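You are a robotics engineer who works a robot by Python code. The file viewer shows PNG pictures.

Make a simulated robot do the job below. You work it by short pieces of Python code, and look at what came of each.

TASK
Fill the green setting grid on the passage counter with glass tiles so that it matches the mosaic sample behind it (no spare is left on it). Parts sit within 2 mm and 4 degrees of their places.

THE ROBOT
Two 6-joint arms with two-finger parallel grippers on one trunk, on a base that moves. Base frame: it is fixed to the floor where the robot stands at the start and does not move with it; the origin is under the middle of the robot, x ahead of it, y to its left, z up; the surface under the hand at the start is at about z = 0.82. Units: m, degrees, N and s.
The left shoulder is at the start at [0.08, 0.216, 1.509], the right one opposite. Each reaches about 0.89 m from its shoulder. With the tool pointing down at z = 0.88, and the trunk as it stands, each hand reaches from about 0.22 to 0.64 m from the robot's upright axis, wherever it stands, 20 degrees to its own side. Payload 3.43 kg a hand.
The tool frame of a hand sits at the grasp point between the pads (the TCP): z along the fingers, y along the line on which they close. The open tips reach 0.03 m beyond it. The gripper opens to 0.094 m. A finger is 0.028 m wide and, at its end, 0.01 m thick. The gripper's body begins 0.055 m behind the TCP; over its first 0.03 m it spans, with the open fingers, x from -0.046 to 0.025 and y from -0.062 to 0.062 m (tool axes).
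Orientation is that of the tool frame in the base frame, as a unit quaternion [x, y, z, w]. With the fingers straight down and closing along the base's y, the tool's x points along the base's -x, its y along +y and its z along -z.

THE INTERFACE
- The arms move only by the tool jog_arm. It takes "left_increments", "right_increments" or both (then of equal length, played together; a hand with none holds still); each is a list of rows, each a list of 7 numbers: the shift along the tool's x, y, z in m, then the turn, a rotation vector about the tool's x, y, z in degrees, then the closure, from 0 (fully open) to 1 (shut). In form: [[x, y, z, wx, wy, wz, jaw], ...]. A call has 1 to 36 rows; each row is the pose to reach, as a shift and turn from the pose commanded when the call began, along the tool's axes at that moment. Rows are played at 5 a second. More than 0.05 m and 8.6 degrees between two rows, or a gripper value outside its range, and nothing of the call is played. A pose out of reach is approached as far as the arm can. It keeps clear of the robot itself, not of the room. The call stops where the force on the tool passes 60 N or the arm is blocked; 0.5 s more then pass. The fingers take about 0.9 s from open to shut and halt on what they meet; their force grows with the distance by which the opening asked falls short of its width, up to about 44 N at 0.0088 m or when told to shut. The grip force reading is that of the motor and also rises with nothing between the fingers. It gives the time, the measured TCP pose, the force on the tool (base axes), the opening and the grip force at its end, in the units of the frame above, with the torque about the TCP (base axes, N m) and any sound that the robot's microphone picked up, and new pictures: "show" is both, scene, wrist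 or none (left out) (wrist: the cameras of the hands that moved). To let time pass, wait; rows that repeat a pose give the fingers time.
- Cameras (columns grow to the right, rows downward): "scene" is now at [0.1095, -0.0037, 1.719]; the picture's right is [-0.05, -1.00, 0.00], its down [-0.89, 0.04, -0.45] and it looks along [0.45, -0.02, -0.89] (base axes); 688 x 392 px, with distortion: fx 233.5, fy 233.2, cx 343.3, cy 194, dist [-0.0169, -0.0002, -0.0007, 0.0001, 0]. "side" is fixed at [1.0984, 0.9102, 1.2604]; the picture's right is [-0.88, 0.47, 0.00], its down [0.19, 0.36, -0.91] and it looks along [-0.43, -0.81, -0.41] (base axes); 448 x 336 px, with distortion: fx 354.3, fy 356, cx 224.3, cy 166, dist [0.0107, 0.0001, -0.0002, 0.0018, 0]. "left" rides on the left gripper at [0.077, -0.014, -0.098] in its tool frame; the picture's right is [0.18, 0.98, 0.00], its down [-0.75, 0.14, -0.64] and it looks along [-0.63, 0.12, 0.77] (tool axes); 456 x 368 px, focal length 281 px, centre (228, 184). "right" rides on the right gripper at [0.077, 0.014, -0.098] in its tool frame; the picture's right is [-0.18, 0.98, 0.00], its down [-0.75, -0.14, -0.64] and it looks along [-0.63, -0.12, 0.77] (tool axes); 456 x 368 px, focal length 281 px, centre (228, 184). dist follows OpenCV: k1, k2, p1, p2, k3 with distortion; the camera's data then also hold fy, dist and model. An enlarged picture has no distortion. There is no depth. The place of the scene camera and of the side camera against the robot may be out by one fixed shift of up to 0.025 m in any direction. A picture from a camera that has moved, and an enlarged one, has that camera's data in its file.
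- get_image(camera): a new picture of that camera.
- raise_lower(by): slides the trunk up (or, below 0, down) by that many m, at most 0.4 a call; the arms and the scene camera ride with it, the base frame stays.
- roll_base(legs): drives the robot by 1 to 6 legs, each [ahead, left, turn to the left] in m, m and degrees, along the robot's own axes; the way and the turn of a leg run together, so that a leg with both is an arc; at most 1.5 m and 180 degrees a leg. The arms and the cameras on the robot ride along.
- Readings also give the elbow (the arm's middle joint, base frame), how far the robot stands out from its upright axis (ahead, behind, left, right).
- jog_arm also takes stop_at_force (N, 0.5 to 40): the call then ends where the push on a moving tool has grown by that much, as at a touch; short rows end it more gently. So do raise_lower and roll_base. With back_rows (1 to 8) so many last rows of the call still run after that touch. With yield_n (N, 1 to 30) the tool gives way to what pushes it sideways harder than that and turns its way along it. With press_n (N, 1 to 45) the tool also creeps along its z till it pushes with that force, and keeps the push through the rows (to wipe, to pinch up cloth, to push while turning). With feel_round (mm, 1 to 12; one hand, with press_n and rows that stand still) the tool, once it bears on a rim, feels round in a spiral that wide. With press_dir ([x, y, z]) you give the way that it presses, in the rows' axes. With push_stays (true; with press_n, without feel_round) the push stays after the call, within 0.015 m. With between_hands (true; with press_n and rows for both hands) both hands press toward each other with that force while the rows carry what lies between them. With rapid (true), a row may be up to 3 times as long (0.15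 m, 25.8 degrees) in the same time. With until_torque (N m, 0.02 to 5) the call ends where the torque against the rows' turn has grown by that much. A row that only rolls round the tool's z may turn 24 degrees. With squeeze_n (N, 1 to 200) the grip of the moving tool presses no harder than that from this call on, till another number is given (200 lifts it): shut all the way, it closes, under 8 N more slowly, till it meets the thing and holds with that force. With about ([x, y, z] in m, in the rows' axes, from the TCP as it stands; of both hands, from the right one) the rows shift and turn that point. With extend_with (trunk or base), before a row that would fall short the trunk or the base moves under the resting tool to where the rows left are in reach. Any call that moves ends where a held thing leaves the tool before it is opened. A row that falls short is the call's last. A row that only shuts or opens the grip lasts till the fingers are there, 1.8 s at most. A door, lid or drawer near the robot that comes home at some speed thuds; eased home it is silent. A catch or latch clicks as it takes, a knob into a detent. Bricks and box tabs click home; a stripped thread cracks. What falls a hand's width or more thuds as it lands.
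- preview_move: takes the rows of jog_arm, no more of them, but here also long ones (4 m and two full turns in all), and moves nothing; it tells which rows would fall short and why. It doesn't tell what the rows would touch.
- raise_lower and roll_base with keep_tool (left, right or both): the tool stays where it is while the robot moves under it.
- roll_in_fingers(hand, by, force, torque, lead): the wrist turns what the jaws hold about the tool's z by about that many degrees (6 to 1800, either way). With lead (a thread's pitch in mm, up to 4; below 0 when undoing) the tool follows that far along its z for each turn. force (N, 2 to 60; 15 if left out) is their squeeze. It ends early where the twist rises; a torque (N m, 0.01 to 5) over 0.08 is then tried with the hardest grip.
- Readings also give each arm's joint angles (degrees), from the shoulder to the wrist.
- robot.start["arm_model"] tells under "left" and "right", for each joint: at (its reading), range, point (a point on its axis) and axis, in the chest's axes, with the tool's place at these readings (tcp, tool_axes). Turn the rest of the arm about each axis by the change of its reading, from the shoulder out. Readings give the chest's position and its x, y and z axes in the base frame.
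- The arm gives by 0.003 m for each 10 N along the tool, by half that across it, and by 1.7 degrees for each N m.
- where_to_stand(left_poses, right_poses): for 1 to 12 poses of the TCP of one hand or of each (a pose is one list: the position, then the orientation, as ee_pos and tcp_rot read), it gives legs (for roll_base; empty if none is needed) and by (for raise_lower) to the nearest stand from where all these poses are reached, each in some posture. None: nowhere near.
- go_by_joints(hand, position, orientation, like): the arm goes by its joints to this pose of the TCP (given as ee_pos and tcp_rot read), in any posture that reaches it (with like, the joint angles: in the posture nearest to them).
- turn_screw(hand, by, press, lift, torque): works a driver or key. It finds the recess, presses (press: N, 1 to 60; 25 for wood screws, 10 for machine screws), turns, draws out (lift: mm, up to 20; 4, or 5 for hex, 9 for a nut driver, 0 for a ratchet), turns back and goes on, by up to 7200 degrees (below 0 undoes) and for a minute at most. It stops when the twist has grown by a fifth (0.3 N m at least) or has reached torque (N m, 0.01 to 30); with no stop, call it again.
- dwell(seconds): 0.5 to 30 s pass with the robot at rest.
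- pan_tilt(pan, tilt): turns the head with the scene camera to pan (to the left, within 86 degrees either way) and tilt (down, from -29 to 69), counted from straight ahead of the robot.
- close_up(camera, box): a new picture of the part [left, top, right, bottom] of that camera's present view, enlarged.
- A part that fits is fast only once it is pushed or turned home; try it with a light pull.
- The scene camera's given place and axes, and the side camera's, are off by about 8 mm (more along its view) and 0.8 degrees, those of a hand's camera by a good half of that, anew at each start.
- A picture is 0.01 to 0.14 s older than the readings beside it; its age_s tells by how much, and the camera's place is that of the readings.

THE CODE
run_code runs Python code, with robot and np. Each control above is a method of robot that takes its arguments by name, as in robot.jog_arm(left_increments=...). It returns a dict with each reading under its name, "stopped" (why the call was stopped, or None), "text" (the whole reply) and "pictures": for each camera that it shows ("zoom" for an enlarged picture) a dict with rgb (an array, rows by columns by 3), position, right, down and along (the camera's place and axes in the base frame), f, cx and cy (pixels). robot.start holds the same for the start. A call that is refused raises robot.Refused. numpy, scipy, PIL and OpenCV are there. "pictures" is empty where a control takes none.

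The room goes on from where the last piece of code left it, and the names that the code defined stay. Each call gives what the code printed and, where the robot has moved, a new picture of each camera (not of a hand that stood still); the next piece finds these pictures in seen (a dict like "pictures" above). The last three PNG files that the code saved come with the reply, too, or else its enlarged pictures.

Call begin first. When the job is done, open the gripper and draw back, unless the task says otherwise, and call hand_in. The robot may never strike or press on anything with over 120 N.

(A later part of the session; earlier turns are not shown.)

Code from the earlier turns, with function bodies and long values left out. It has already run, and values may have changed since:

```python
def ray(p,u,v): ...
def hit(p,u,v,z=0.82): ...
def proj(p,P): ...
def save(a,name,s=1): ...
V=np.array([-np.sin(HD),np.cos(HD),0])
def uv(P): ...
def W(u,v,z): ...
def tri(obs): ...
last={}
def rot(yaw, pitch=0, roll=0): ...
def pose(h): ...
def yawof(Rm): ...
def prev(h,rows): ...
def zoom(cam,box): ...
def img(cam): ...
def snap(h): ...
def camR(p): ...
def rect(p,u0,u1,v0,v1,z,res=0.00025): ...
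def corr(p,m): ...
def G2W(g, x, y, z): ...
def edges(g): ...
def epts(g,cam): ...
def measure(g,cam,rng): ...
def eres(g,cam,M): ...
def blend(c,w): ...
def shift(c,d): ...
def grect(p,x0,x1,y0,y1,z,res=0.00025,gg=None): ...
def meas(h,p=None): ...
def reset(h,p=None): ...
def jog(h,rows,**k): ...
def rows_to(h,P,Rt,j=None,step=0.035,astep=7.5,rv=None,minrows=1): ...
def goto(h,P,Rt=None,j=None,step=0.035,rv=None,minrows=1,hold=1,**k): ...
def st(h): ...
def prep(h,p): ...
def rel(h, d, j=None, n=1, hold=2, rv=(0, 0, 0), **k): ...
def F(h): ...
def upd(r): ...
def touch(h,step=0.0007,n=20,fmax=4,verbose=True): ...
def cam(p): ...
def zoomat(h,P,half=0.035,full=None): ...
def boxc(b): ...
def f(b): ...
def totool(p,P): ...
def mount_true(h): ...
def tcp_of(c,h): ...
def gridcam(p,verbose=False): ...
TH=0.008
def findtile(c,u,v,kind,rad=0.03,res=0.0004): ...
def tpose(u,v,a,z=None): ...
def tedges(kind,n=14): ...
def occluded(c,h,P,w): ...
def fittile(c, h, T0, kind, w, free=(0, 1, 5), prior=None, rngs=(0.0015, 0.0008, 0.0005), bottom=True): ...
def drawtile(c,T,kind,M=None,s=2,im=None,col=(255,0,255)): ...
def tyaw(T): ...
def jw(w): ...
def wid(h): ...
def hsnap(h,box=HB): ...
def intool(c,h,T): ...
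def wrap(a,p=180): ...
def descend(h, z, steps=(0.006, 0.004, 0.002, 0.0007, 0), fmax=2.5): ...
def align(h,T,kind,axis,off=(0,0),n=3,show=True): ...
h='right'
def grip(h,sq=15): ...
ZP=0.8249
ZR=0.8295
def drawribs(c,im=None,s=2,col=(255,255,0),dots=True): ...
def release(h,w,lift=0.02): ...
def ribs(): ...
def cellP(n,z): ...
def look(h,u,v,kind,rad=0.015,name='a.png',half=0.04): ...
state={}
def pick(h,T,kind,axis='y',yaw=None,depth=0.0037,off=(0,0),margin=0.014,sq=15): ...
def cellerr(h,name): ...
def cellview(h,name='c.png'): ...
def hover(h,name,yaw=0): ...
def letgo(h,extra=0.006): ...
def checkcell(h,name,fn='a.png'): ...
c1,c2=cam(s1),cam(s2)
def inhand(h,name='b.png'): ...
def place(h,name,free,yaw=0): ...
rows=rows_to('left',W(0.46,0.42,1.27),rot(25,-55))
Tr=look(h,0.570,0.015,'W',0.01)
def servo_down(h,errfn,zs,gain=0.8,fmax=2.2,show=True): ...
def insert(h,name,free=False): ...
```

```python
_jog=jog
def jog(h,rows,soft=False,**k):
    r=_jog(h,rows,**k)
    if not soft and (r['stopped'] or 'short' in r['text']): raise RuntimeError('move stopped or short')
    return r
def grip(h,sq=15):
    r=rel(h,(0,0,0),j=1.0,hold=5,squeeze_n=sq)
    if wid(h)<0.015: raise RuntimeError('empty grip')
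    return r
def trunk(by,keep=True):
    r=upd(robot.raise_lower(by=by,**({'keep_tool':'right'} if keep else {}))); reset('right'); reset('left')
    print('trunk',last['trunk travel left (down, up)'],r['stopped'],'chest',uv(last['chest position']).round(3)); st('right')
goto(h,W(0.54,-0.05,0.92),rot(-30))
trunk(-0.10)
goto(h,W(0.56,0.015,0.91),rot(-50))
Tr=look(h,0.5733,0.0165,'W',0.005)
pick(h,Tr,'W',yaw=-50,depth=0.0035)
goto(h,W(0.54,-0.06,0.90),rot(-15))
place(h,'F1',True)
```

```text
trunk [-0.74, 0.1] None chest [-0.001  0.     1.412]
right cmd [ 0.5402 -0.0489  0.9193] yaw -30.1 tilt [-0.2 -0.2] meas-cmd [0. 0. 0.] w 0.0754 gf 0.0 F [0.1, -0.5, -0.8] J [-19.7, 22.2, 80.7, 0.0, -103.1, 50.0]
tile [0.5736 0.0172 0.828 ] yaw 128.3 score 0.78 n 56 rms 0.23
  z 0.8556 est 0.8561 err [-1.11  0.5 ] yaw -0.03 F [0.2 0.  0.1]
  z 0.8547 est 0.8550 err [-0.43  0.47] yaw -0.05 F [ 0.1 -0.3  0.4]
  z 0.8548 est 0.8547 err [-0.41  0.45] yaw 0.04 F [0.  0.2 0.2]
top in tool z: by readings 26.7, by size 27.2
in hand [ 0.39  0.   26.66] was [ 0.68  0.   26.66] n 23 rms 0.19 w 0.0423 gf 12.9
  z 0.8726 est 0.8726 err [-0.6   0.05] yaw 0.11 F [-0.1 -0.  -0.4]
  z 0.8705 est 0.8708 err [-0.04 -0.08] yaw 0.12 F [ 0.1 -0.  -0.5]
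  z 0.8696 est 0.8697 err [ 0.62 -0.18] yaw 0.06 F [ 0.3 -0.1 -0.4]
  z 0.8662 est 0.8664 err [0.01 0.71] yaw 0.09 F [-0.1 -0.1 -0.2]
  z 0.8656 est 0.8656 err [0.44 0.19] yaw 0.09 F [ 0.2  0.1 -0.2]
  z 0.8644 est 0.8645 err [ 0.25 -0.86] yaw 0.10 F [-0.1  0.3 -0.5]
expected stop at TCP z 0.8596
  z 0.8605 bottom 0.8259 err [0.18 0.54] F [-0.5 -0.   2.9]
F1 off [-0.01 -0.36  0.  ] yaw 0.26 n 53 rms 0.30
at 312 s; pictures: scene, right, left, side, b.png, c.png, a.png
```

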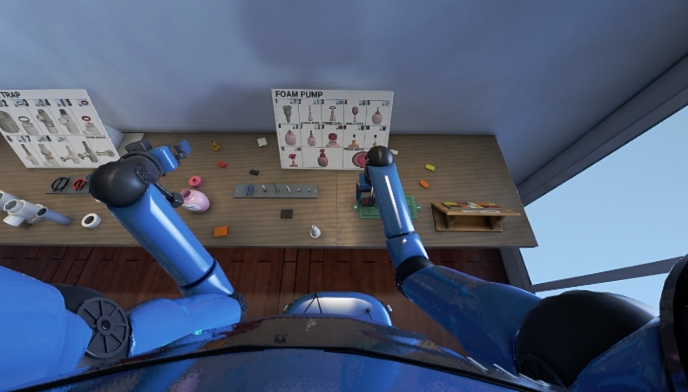

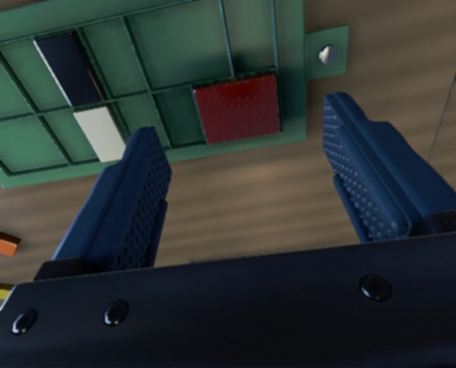

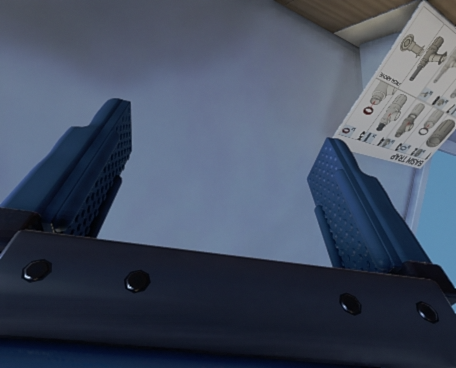

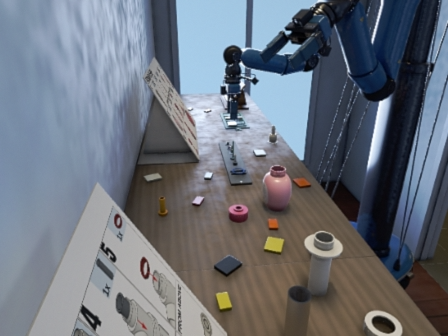

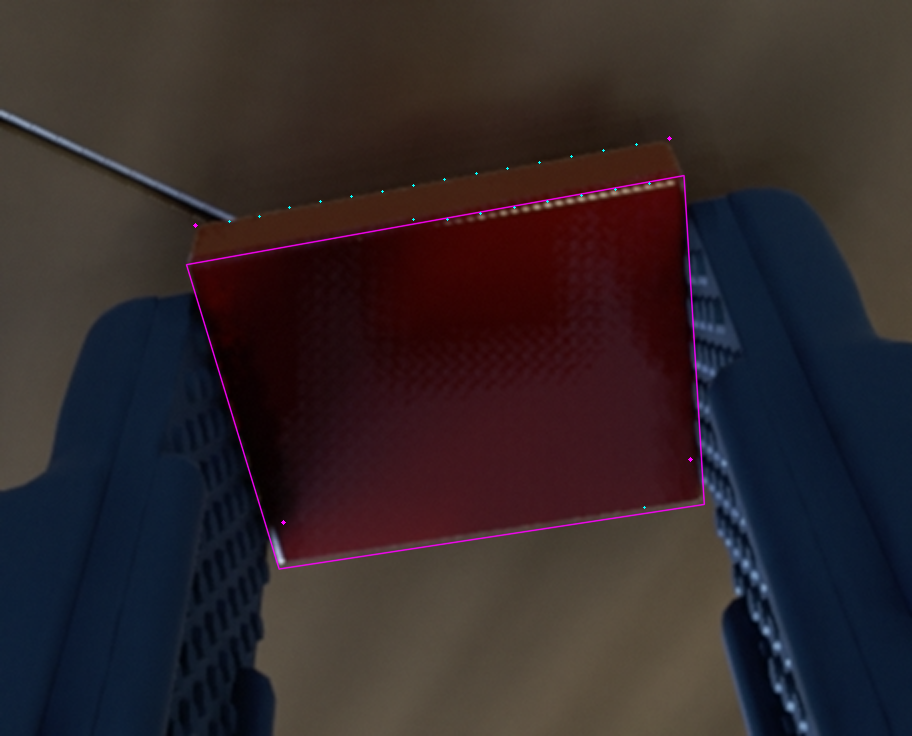

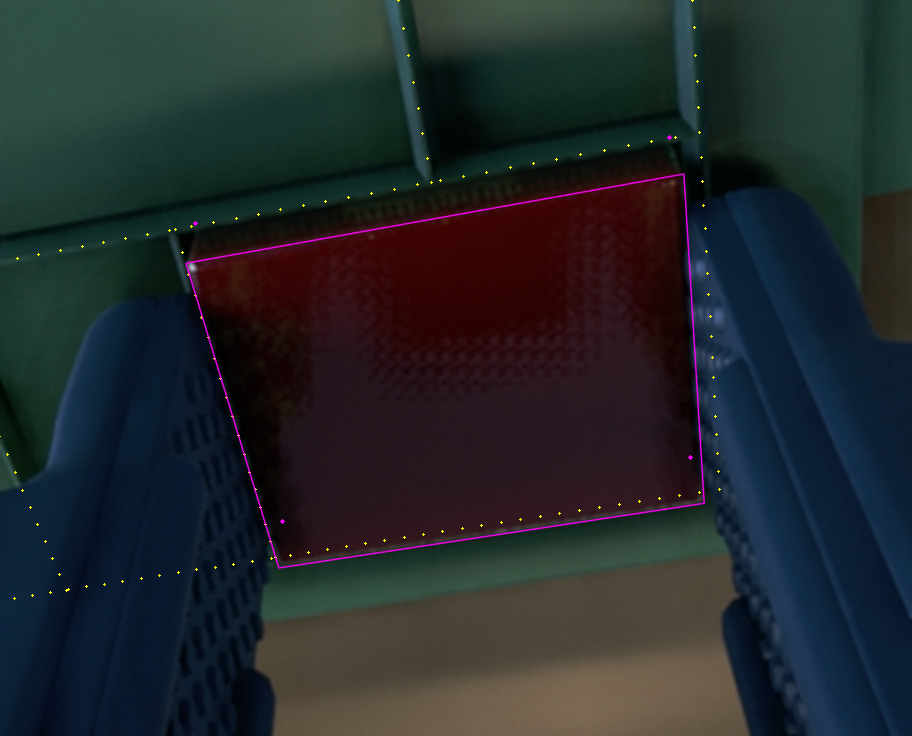

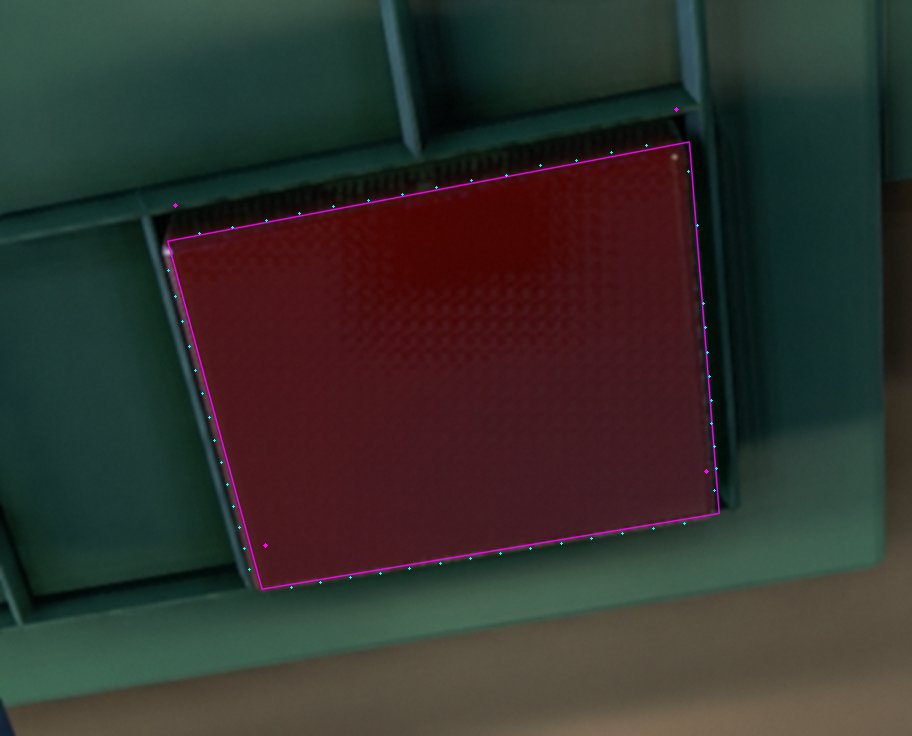

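```python
rows=rows_to(h,W(0.51,-0.06,0.94),rot(0)); jog(h,rows)
rows=rows_to(h,W(0.47,0.18,0.95),rot(0)); print(prev(h,rows)['text']); jog(h,rows); st(h)
Tk=look(h,0.455,0.19,'W',0.015)
```

```text
every row is in reach
right cmd [0.4698 0.1802 0.9504] yaw 0.0 tilt [0. 0.] meas-cmd [-1.3  1.1  2.8] w 0.0754 gf 0.0 F [-0.6, -0.2, -0.6] J [-45.4, 34.5, 66.6, 0.1, -100.9, 45.4]
tile [0.4552 0.1878 0.828 ] yaw 1.2 score 0.32 n 43 rms 0.22
at 315 s; pictures: scene, right, side, a.png
```

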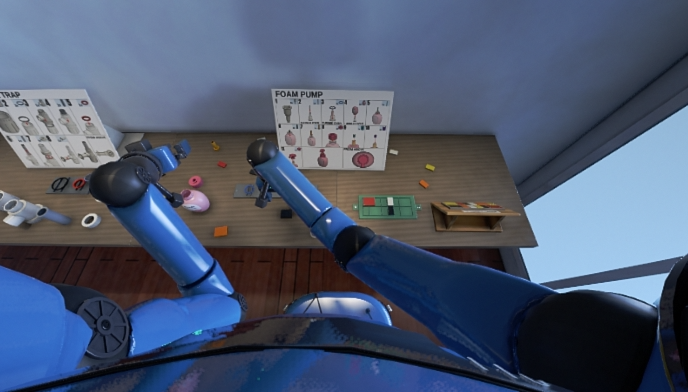

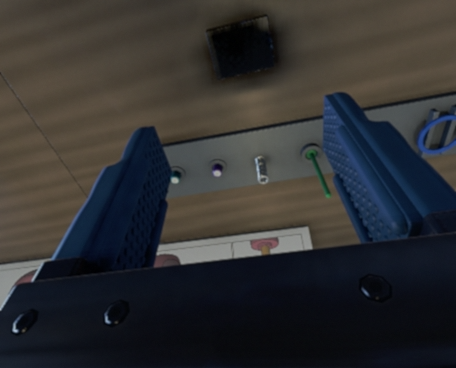

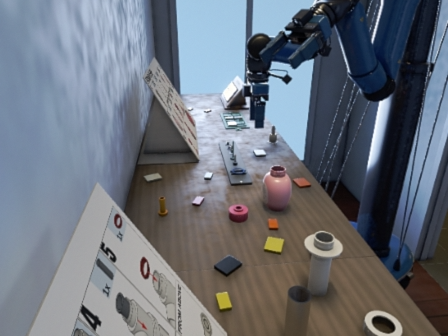

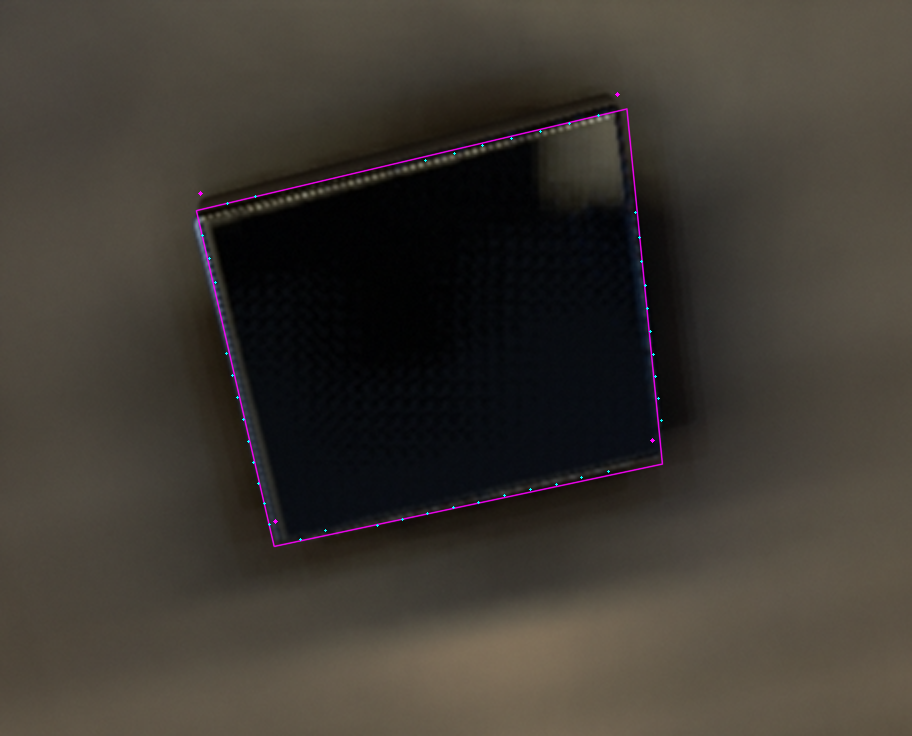

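```python
pick(h,Tk,'W',yaw=0,depth=0.0035)
goto(h,W(0.47,0.18,0.94),rot(0)); goto(h,W(0.51,-0.08,0.935),rot(0)); goto(h,W(0.51,-0.24,0.905),rot(0))
place(h,'F6',True)
```

```text
z 0.8576 est 0.8574 err [-0.85  0.35] yaw 0.32 F [ 0.1 -0.1  0.1]
  z 0.8567 est 0.8562 err [0.28 0.17] yaw 0.22 F [-0.1  0.1 -0. ]
  z 0.8552 est 0.8549 err [-0.06 -0.01] yaw 0.15 F [0.  0.  0.2]
top in tool z: by readings 26.9, by size 27.6
in hand [-0.15  0.06 26.91] was [ 0.21  0.   26.91] n 41 rms 0.20 w 0.0422 gf 13.3
  z 0.8724 est 0.8726 err [-0.8  -0.06] yaw 0.24 F [-0.1 -0.  -0.4]
  z 0.8710 est 0.8711 err [0.07 0.  ] yaw 0.26 F [ 0.2 -0.2  0. ]
  z 0.8697 est 0.8698 err [-0.13  0.97] yaw 0.26 F [-0.2 -0.  -0.3]
  z 0.8668 est 0.8668 err [ 0.53 -0.03] yaw 0.27 F [ 0.3  0.  -0.8]
  z 0.8659 est 0.8659 err [ 0.15 -0.05] yaw 0.29 F [-0.4  0.1 -0.6]
  z 0.8644 est 0.8646 err [0.98 0.02] yaw 0.26 F [-0.5 -0.  -0.2]
expected stop at TCP z 0.8598
  z 0.8604 bottom 0.8254 err [-0.22  0.3 ] F [-0.   1.3  3.3]
F6 off [0.61 0.28 0.  ] yaw -0.14 n 55 rms 0.13
at 353 s; pictures: scene, right, side, b.png, c.png, a.png
```

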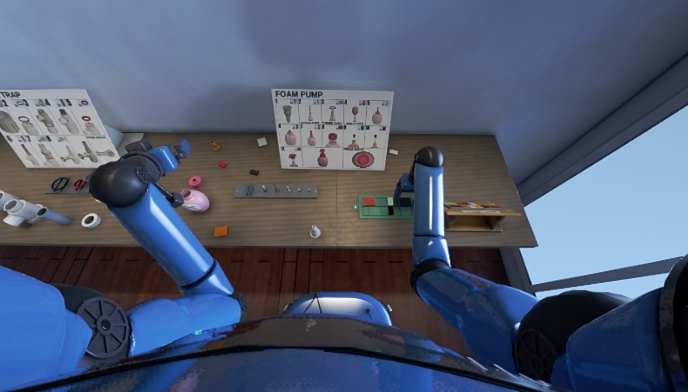

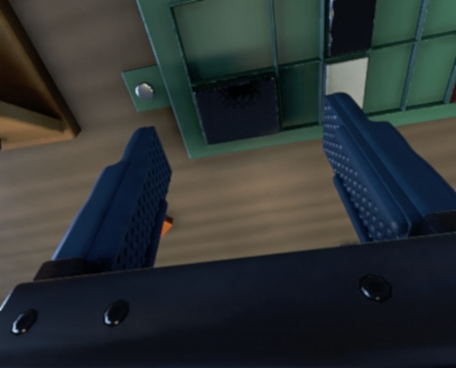

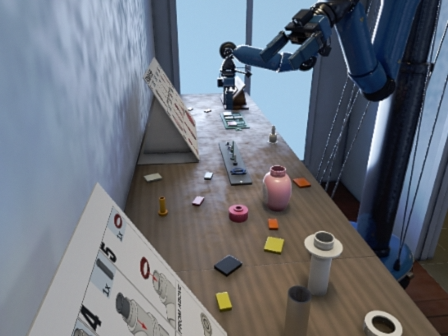

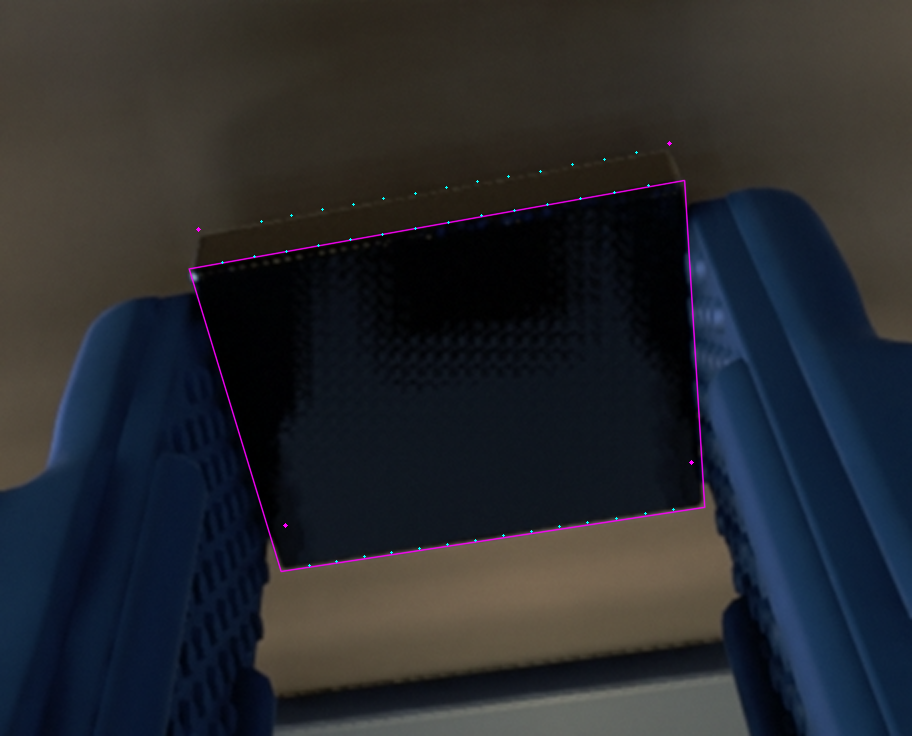

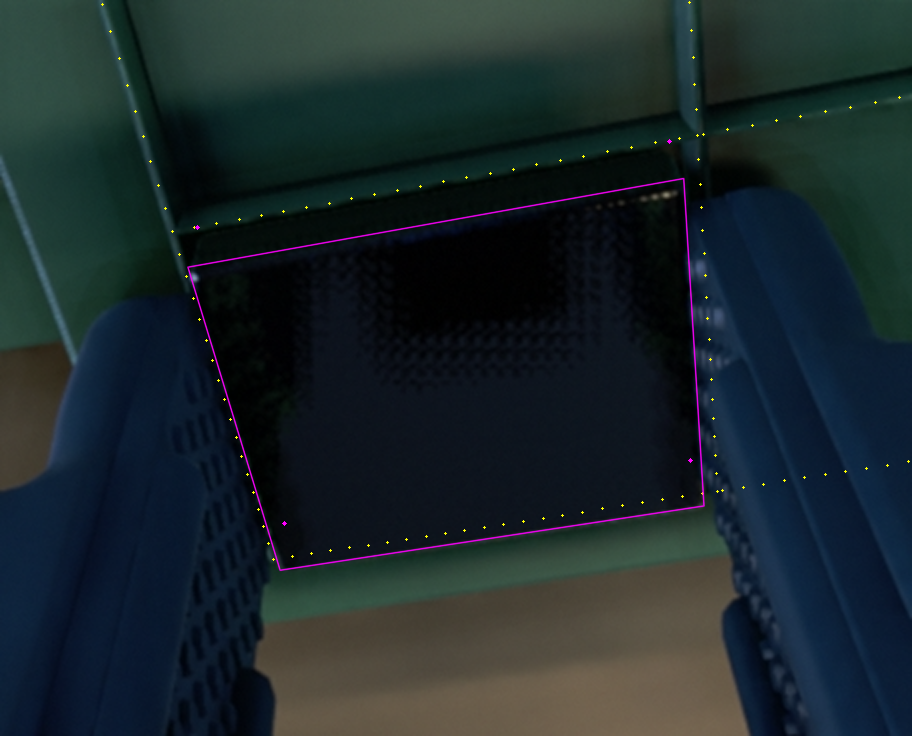

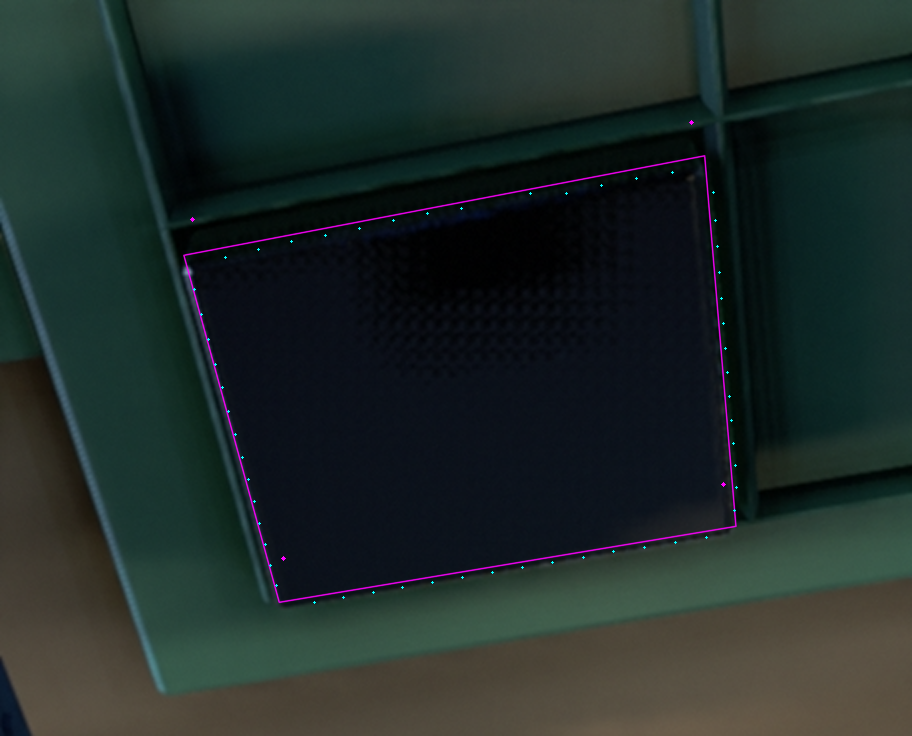

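```python
goto(h,W(0.575,-0.27,0.925),rot(15)); goto(h,W(0.585,-0.335,0.92),rot(45)); st(h)
To=look(h,0.591,-0.340,'N',0.012,name='c.png')
pick(h,To,'N',yaw=45,depth=0.0031)
```

```text
right cmd [ 0.585  -0.3352  0.9203] yaw 45.0 tilt [0. 0.] meas-cmd [-0.4 -0.7  1.7] w 0.0752 gf 0.0 F [1.2, 0.3, -0.8] J [13.9, 27.3, 73.0, 0.3, -100.3, -58.8]
tile [ 0.5933 -0.3393  0.828 ] yaw 42.9 score 1.29 n 70 rms 0.18
  z 0.8579 est 0.8577 err [-0.82 -0.63] yaw -0.22 F [ 0.1 -0.2 -0.1]
  z 0.8569 est 0.8565 err [0.01 0.63] yaw -0.25 F [-0.1  0.  -0.2]
  z 0.8544 est 0.8546 err [ 0.29 -0.03] yaw -0.17 F [-0.1  0.3  0.2]
top in tool z: by readings 26.6, by size 26.6
in hand [-0.55 -0.06 26.57] was [-0.33  0.   26.57] n 36 rms 0.20 w 0.0196 gf 12.3
at 370 s; pictures: scene, right, side, c.png, a.png, b.png
```

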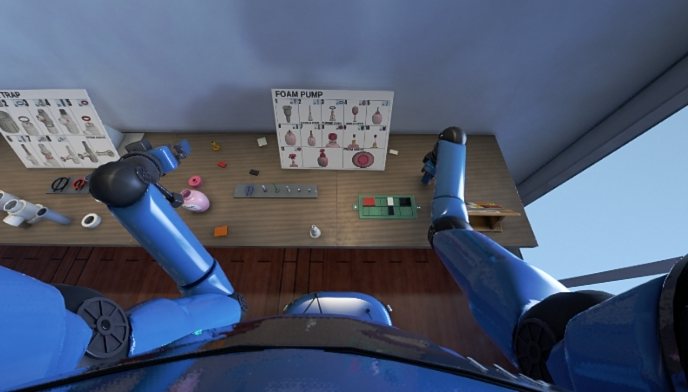

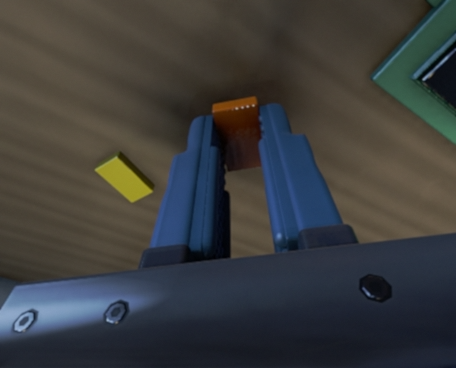

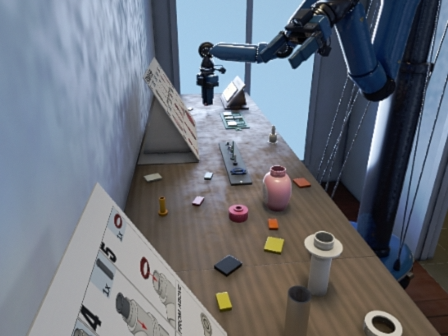

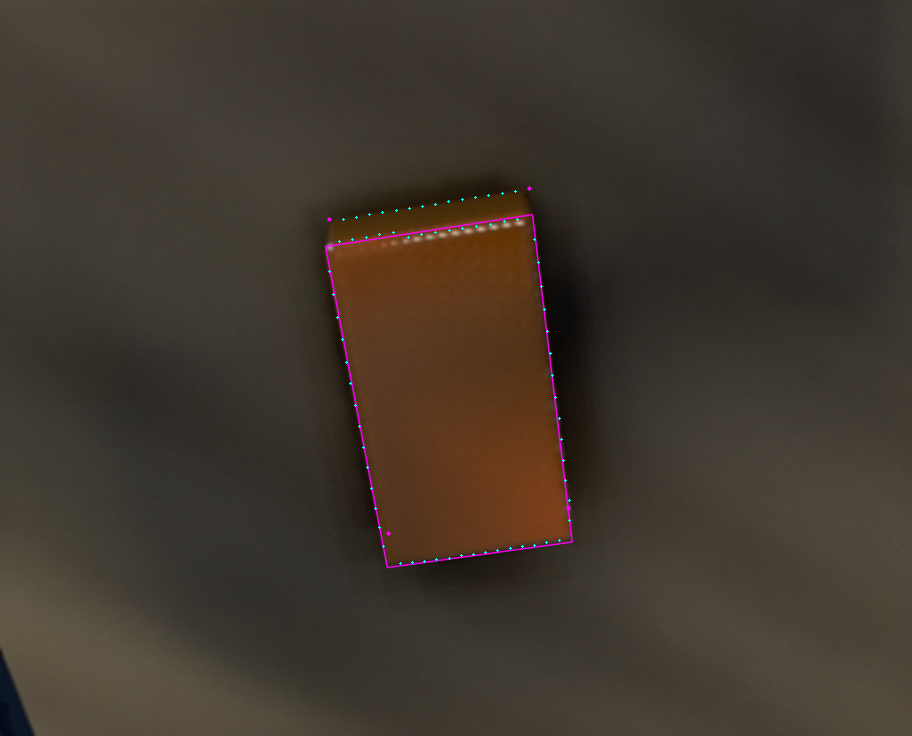

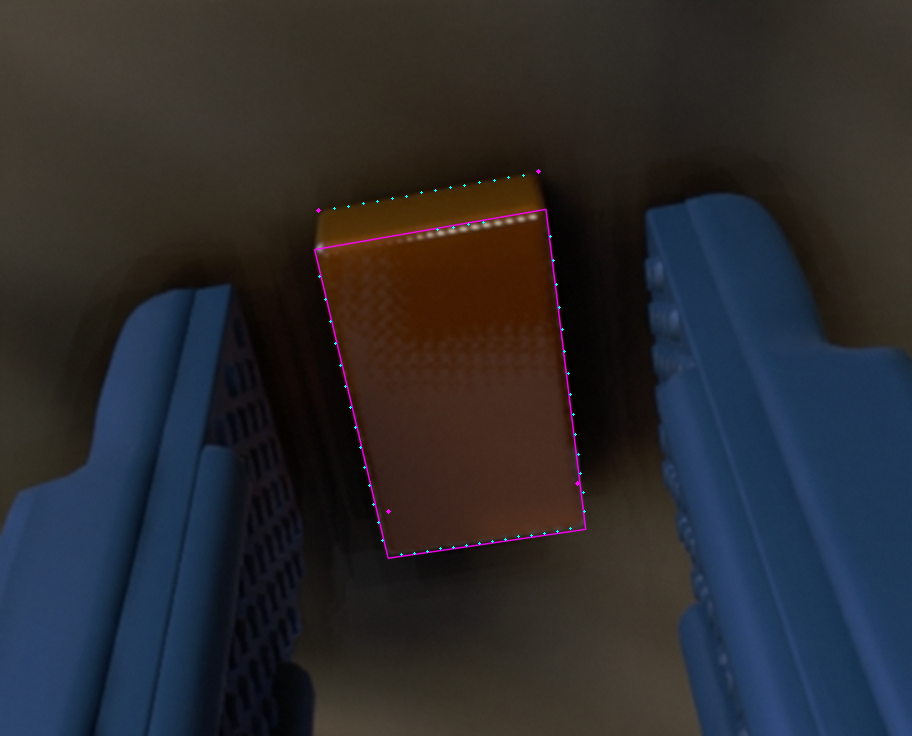

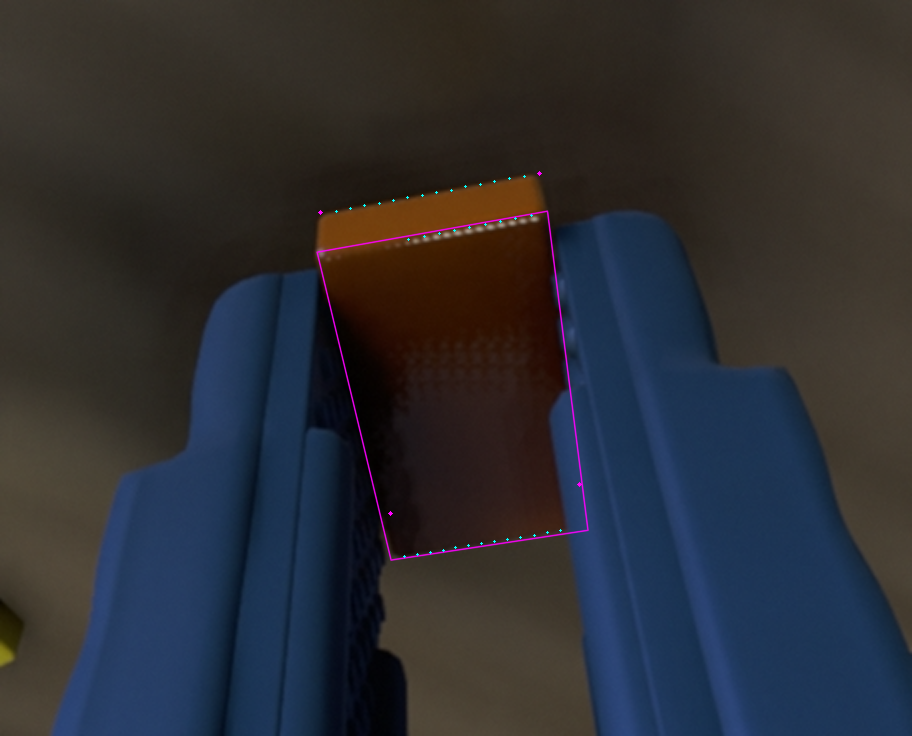

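```python
goto(h,W(0.58,-0.26,0.90),rot(10))
e=hover(h,'F5'); z,zm=insert(h,'F5',False)
```

```text
z 0.8721 est 0.8723 err [-1.36  0.69] yaw -0.00 F [ 0.1 -0.1 -0.1]
  z 0.8707 est 0.8709 err [-0.46 -0.26] yaw -0.04 F [-0.  -0.1 -0.3]
  z 0.8691 est 0.8693 err [-0.82 -0.  ] yaw -0.01 F [ 0.1  0.3 -0.4]
  z 0.8677 est 0.8672 err [ 0.02 -0.25] yaw -0.05 F [ 0.   0.3 -0.3]
  z 0.8654 est 0.8655 err [ 0.93 -0.29] yaw -0.01 F [ 0.3 -0.  -0.2]
  z 0.8652 est 0.8650 err [-0.21 -0.34] yaw -0.00 F [ 0.2  0.2 -0.4]
expected stop at TCP z 0.8629
  z 0.8641 bottom 0.8295 err [-0.44 -0.35] F [-0.5 -0.3  2.4]
at 383 s; pictures: scene, right, side, c.png
```

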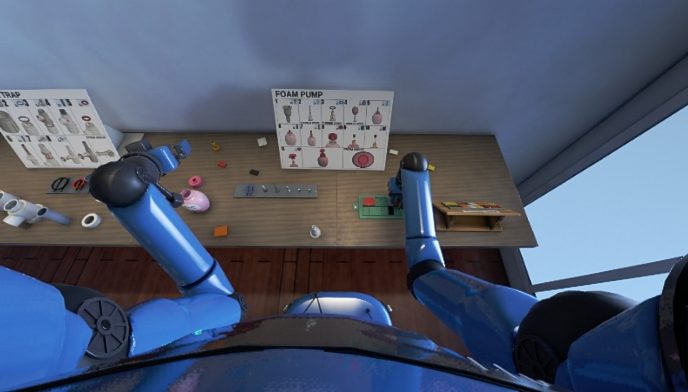

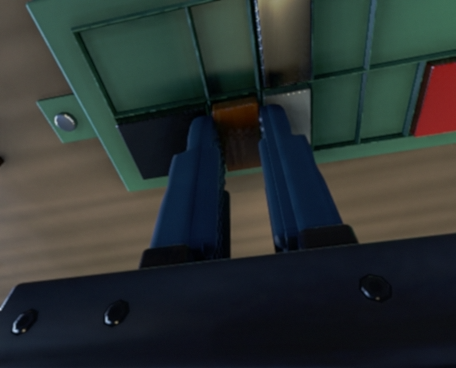

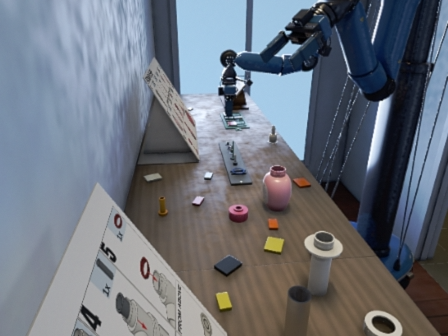

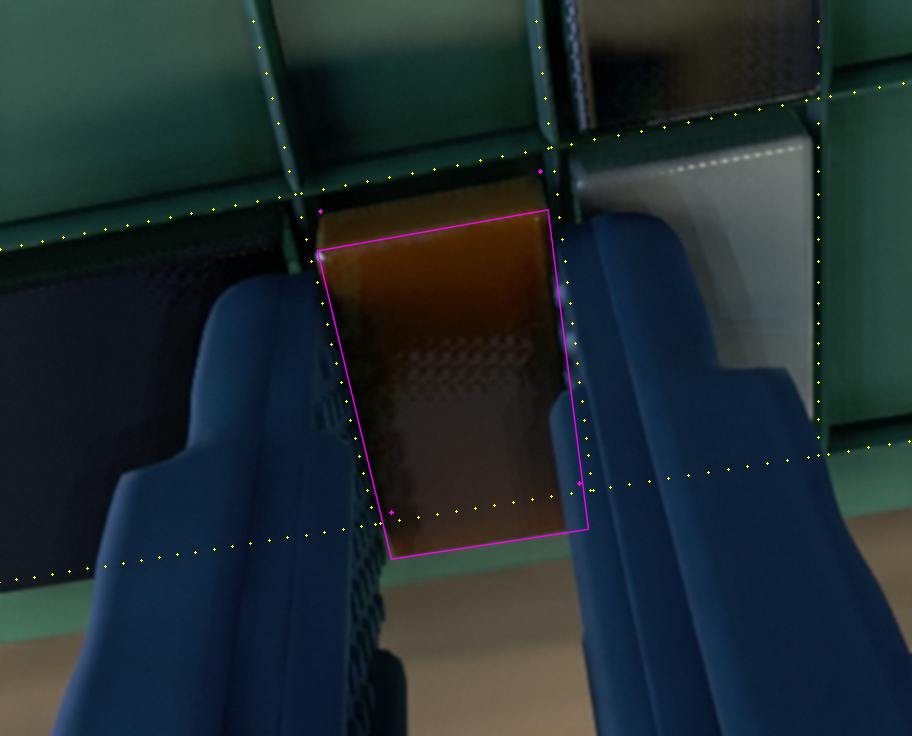

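```python
rel(h,(0,0,0),j=jw(0.026),hold=4); p=hsnap(h); save(p['rgb'],'b.png',2)
rel(h,(0,0,0.012),n=3); rel(h,(0,0,0.02),n=2); rel(h,(0,0,0),j=0.2,hold=3); checkcell(h,'F5')
```

```text
F5 off [0.19 0.73 0.  ] yaw -0.37 n 56 rms 0.23
at 389 s; pictures: scene, right, side, b.png, a.png
```

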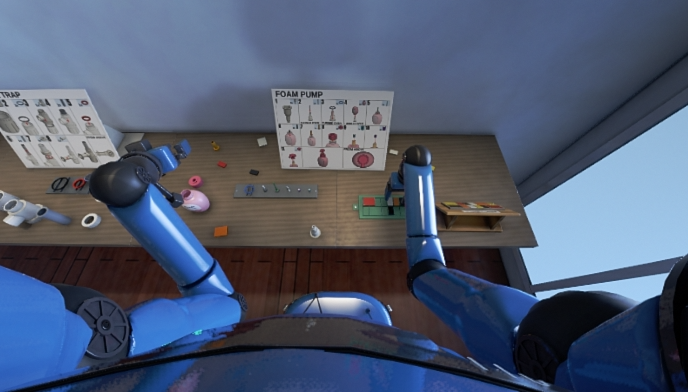

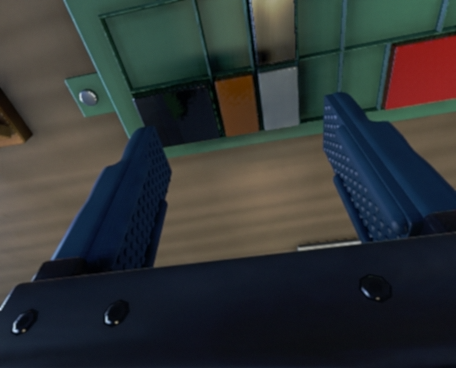

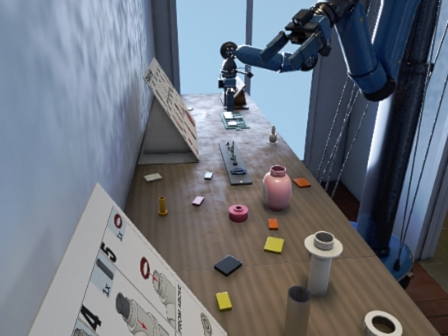

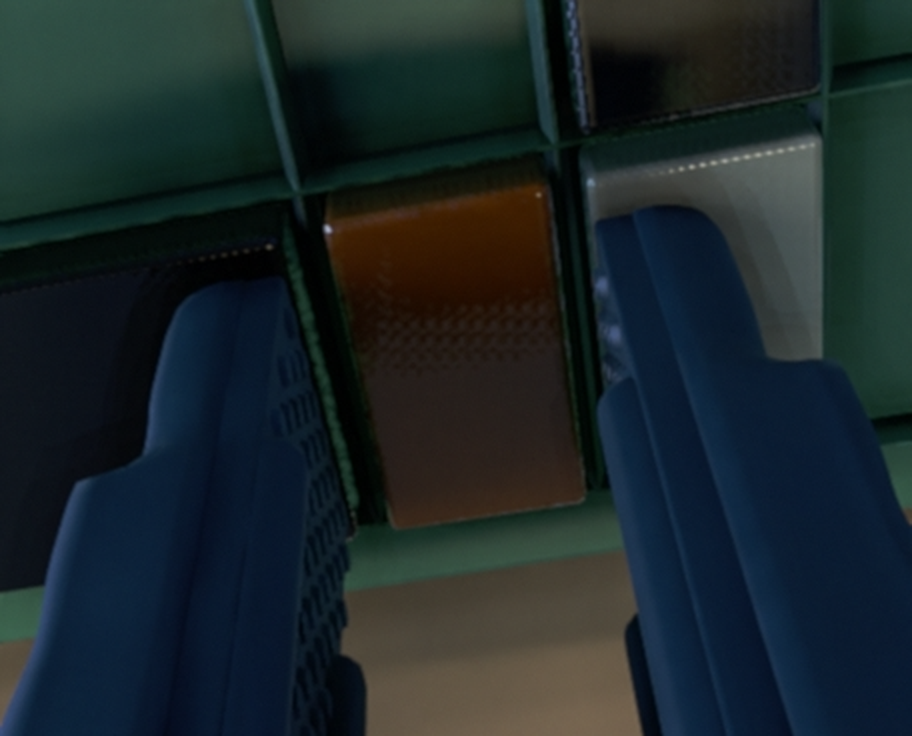

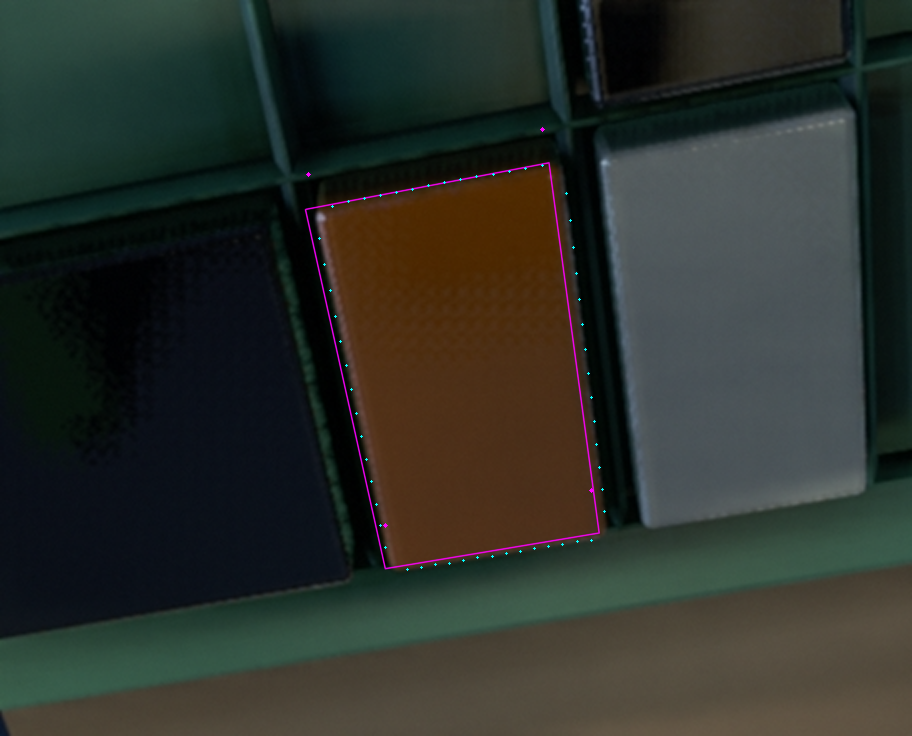

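```python
def place(h,name,free,yaw=0):
    e=hover(h,name,yaw)
    if np.abs(e[:2]).max()>0.002: print('not aligned'); return
    z,zm=insert(h,name,free); e,ey,z=cellerr(h,name)()
    if z<zm+0.0019 and np.abs(e[:2]).max()<0.0011:
        letgo(h); rel(h,(0,0,0),j=0.2,hold=3); checkcell(h,name)
    else: print('still holding',z,e)
goto(h,W(0.58,-0.27,0.95),rot(20),j=0)
goto(h,W(0.63,-0.30,0.99),rot(35)); st(h); q1=snap(h)
goto(h,W(0.655,-0.33,1.02),rot(75,-12)); st(h); q2=snap(h)
save(np.hstack([q1['rgb'],q2['rgb']]),'a.png',2)
S=img('scene'); print([uv(hit(S,338,291,z)).round(3) for z in (0.1,0.2,0.3)], [uv(hit(c2,94,33,z)).round(3) for z in (0.1,0.2,0.3)])
zs=zoom('side',[120,50,260,170]); save(zs['rgb'],'b.png',2)
```

```text
right cmd [ 0.6299 -0.3002  0.9901] yaw 35.0 tilt [-0. -0.] meas-cmd [-0.1 -1.6  0.9] w 0.0942 gf 0.0 F [0.5, -0.6, -0.6] J [8.9, 35.6, 71.4, -0.2, -107.2, -44.0]
right cmd [ 0.6554 -0.3299  1.02  ] yaw 75.0 tilt [ 3.  11.5] meas-cmd [ 1.8  0.7 -0. ] w 0.0942 gf 0.0 F [0.3, 0.5, -0.4] J [15.5, 42.3, 63.9, 12.4, -106.0, -86.9]
[array([0.252, 0.033, 0.1  ]), array([0.243, 0.031, 0.2  ]), array([0.233, 0.029, 0.3  ])] [array([-0.019, -0.302,  0.1  ]), array([ 0.027, -0.289,  0.2  ]), array([ 0.073, -0.277,  0.3  ])]
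at 393 s; pictures: scene, right, side, a.png, b.png
```

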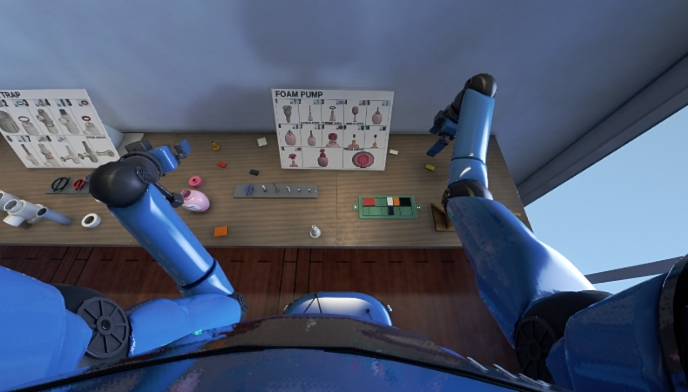

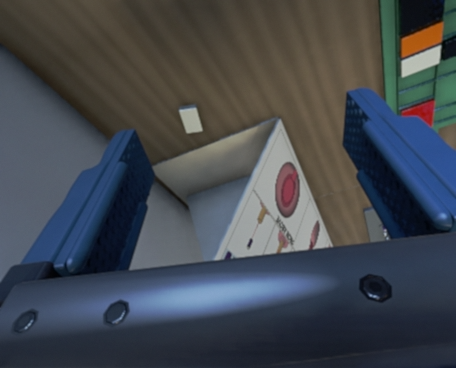

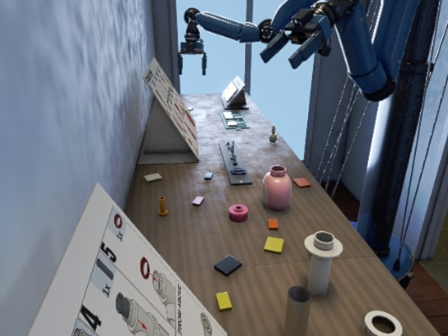

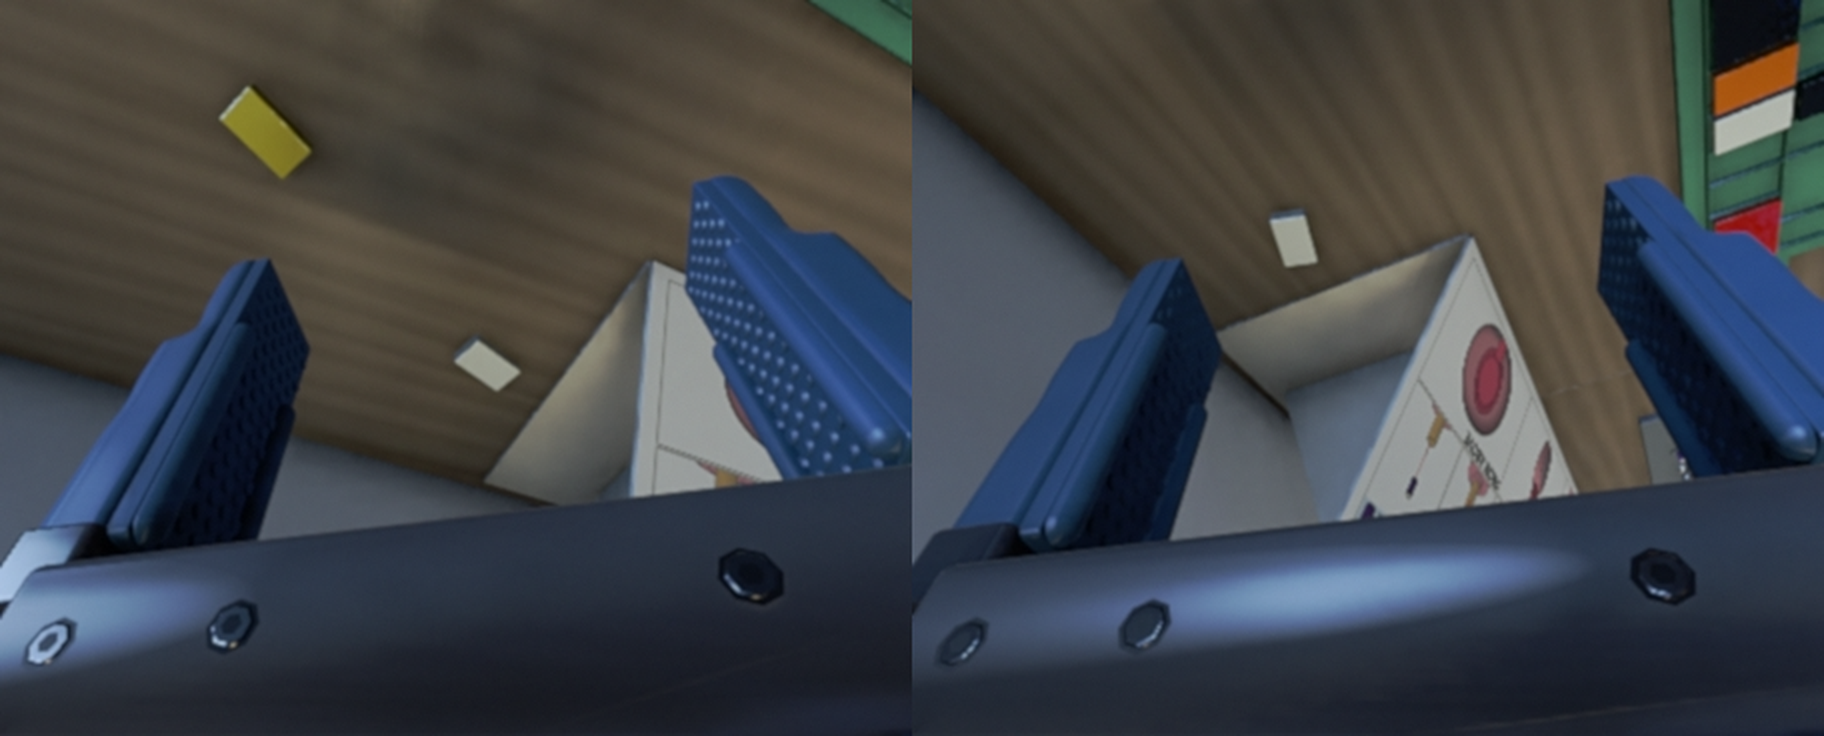

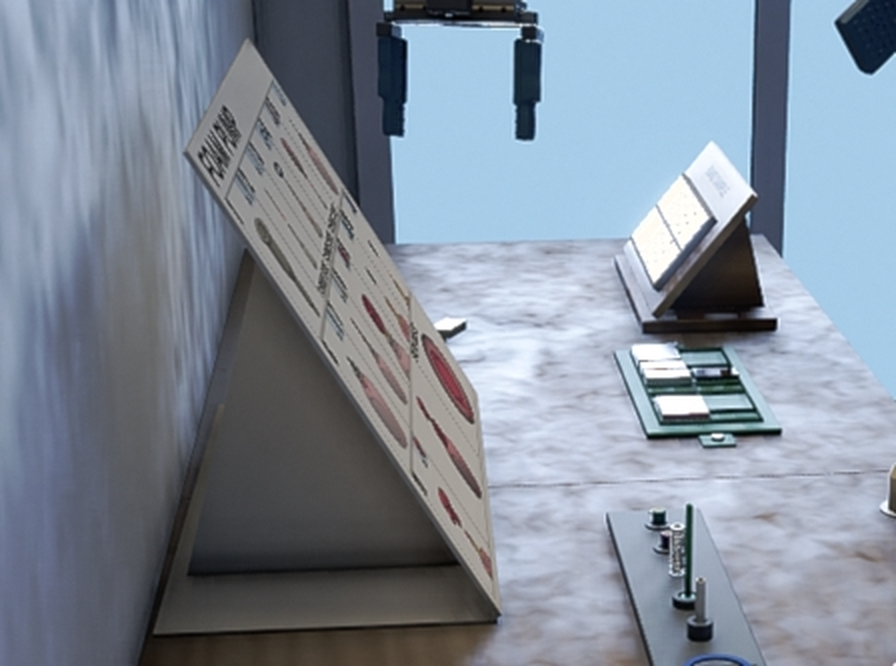

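```python
c1,c2=cam(q1),cam(q2)
print('corner',uv(tri([(c1,652/2,262/2),(c2,(1472-912)/2,237/2)])[0]).round(4))
print('base back',uv(hit(c1,486/2,482/2)).round(4),uv(hit(c2,(1222-912)/2,329/2)).round(4))
print('wall',uv(hit(c1,100/2,383/2)).round(4),uv(hit(c2,(1000-912)/2,167/2)).round(4))
# edge line: intersect rays with plane v=const
def hitv(p,a,b,v):
    o,d=ray(p,a,b); return uv(o+d*(v-o@V)/(d@V))
print(hitv(c2,(1348-912)/2,515/2,-0.178),hitv(c1,636/2,495/2,-0.178))
for c_,uvp in ((c2,(0.7475,-0.234)),(c1,(0.668,-0.378))):
    b=findtile(c_,*uvp,'N',0.008,res=0.0005); print(b[1:3],np.degrees(b[3]))
for z in (0,-0.05,-0.1): 
    P=W(0.7475,-0.236,0.854); print(robot.where_to_stand(right_poses=[list(P)+list(rot(75).as_quat())])['text']); break
```

```text
corner [ 0.6543 -0.1886  0.8284]
base back [ 0.851 -0.183  0.82 ] [ 0.837  -0.1858  0.82  ]
wall [ 0.8645 -0.439   0.82  ] [ 0.8621 -0.3401  0.82  ]
[ 0.74520861 -0.178       0.9767752 ] [ 0.7210219 -0.178      0.921993 ]
(np.float64(0.7485), np.float64(-0.23450000000000001)) 72.0
(np.float64(0.673), np.float64(-0.378)) 63.0
legs: [[0.225, 0.0, 0.0]]
by: -0.1
at 393 s; pictures: scene, side
```

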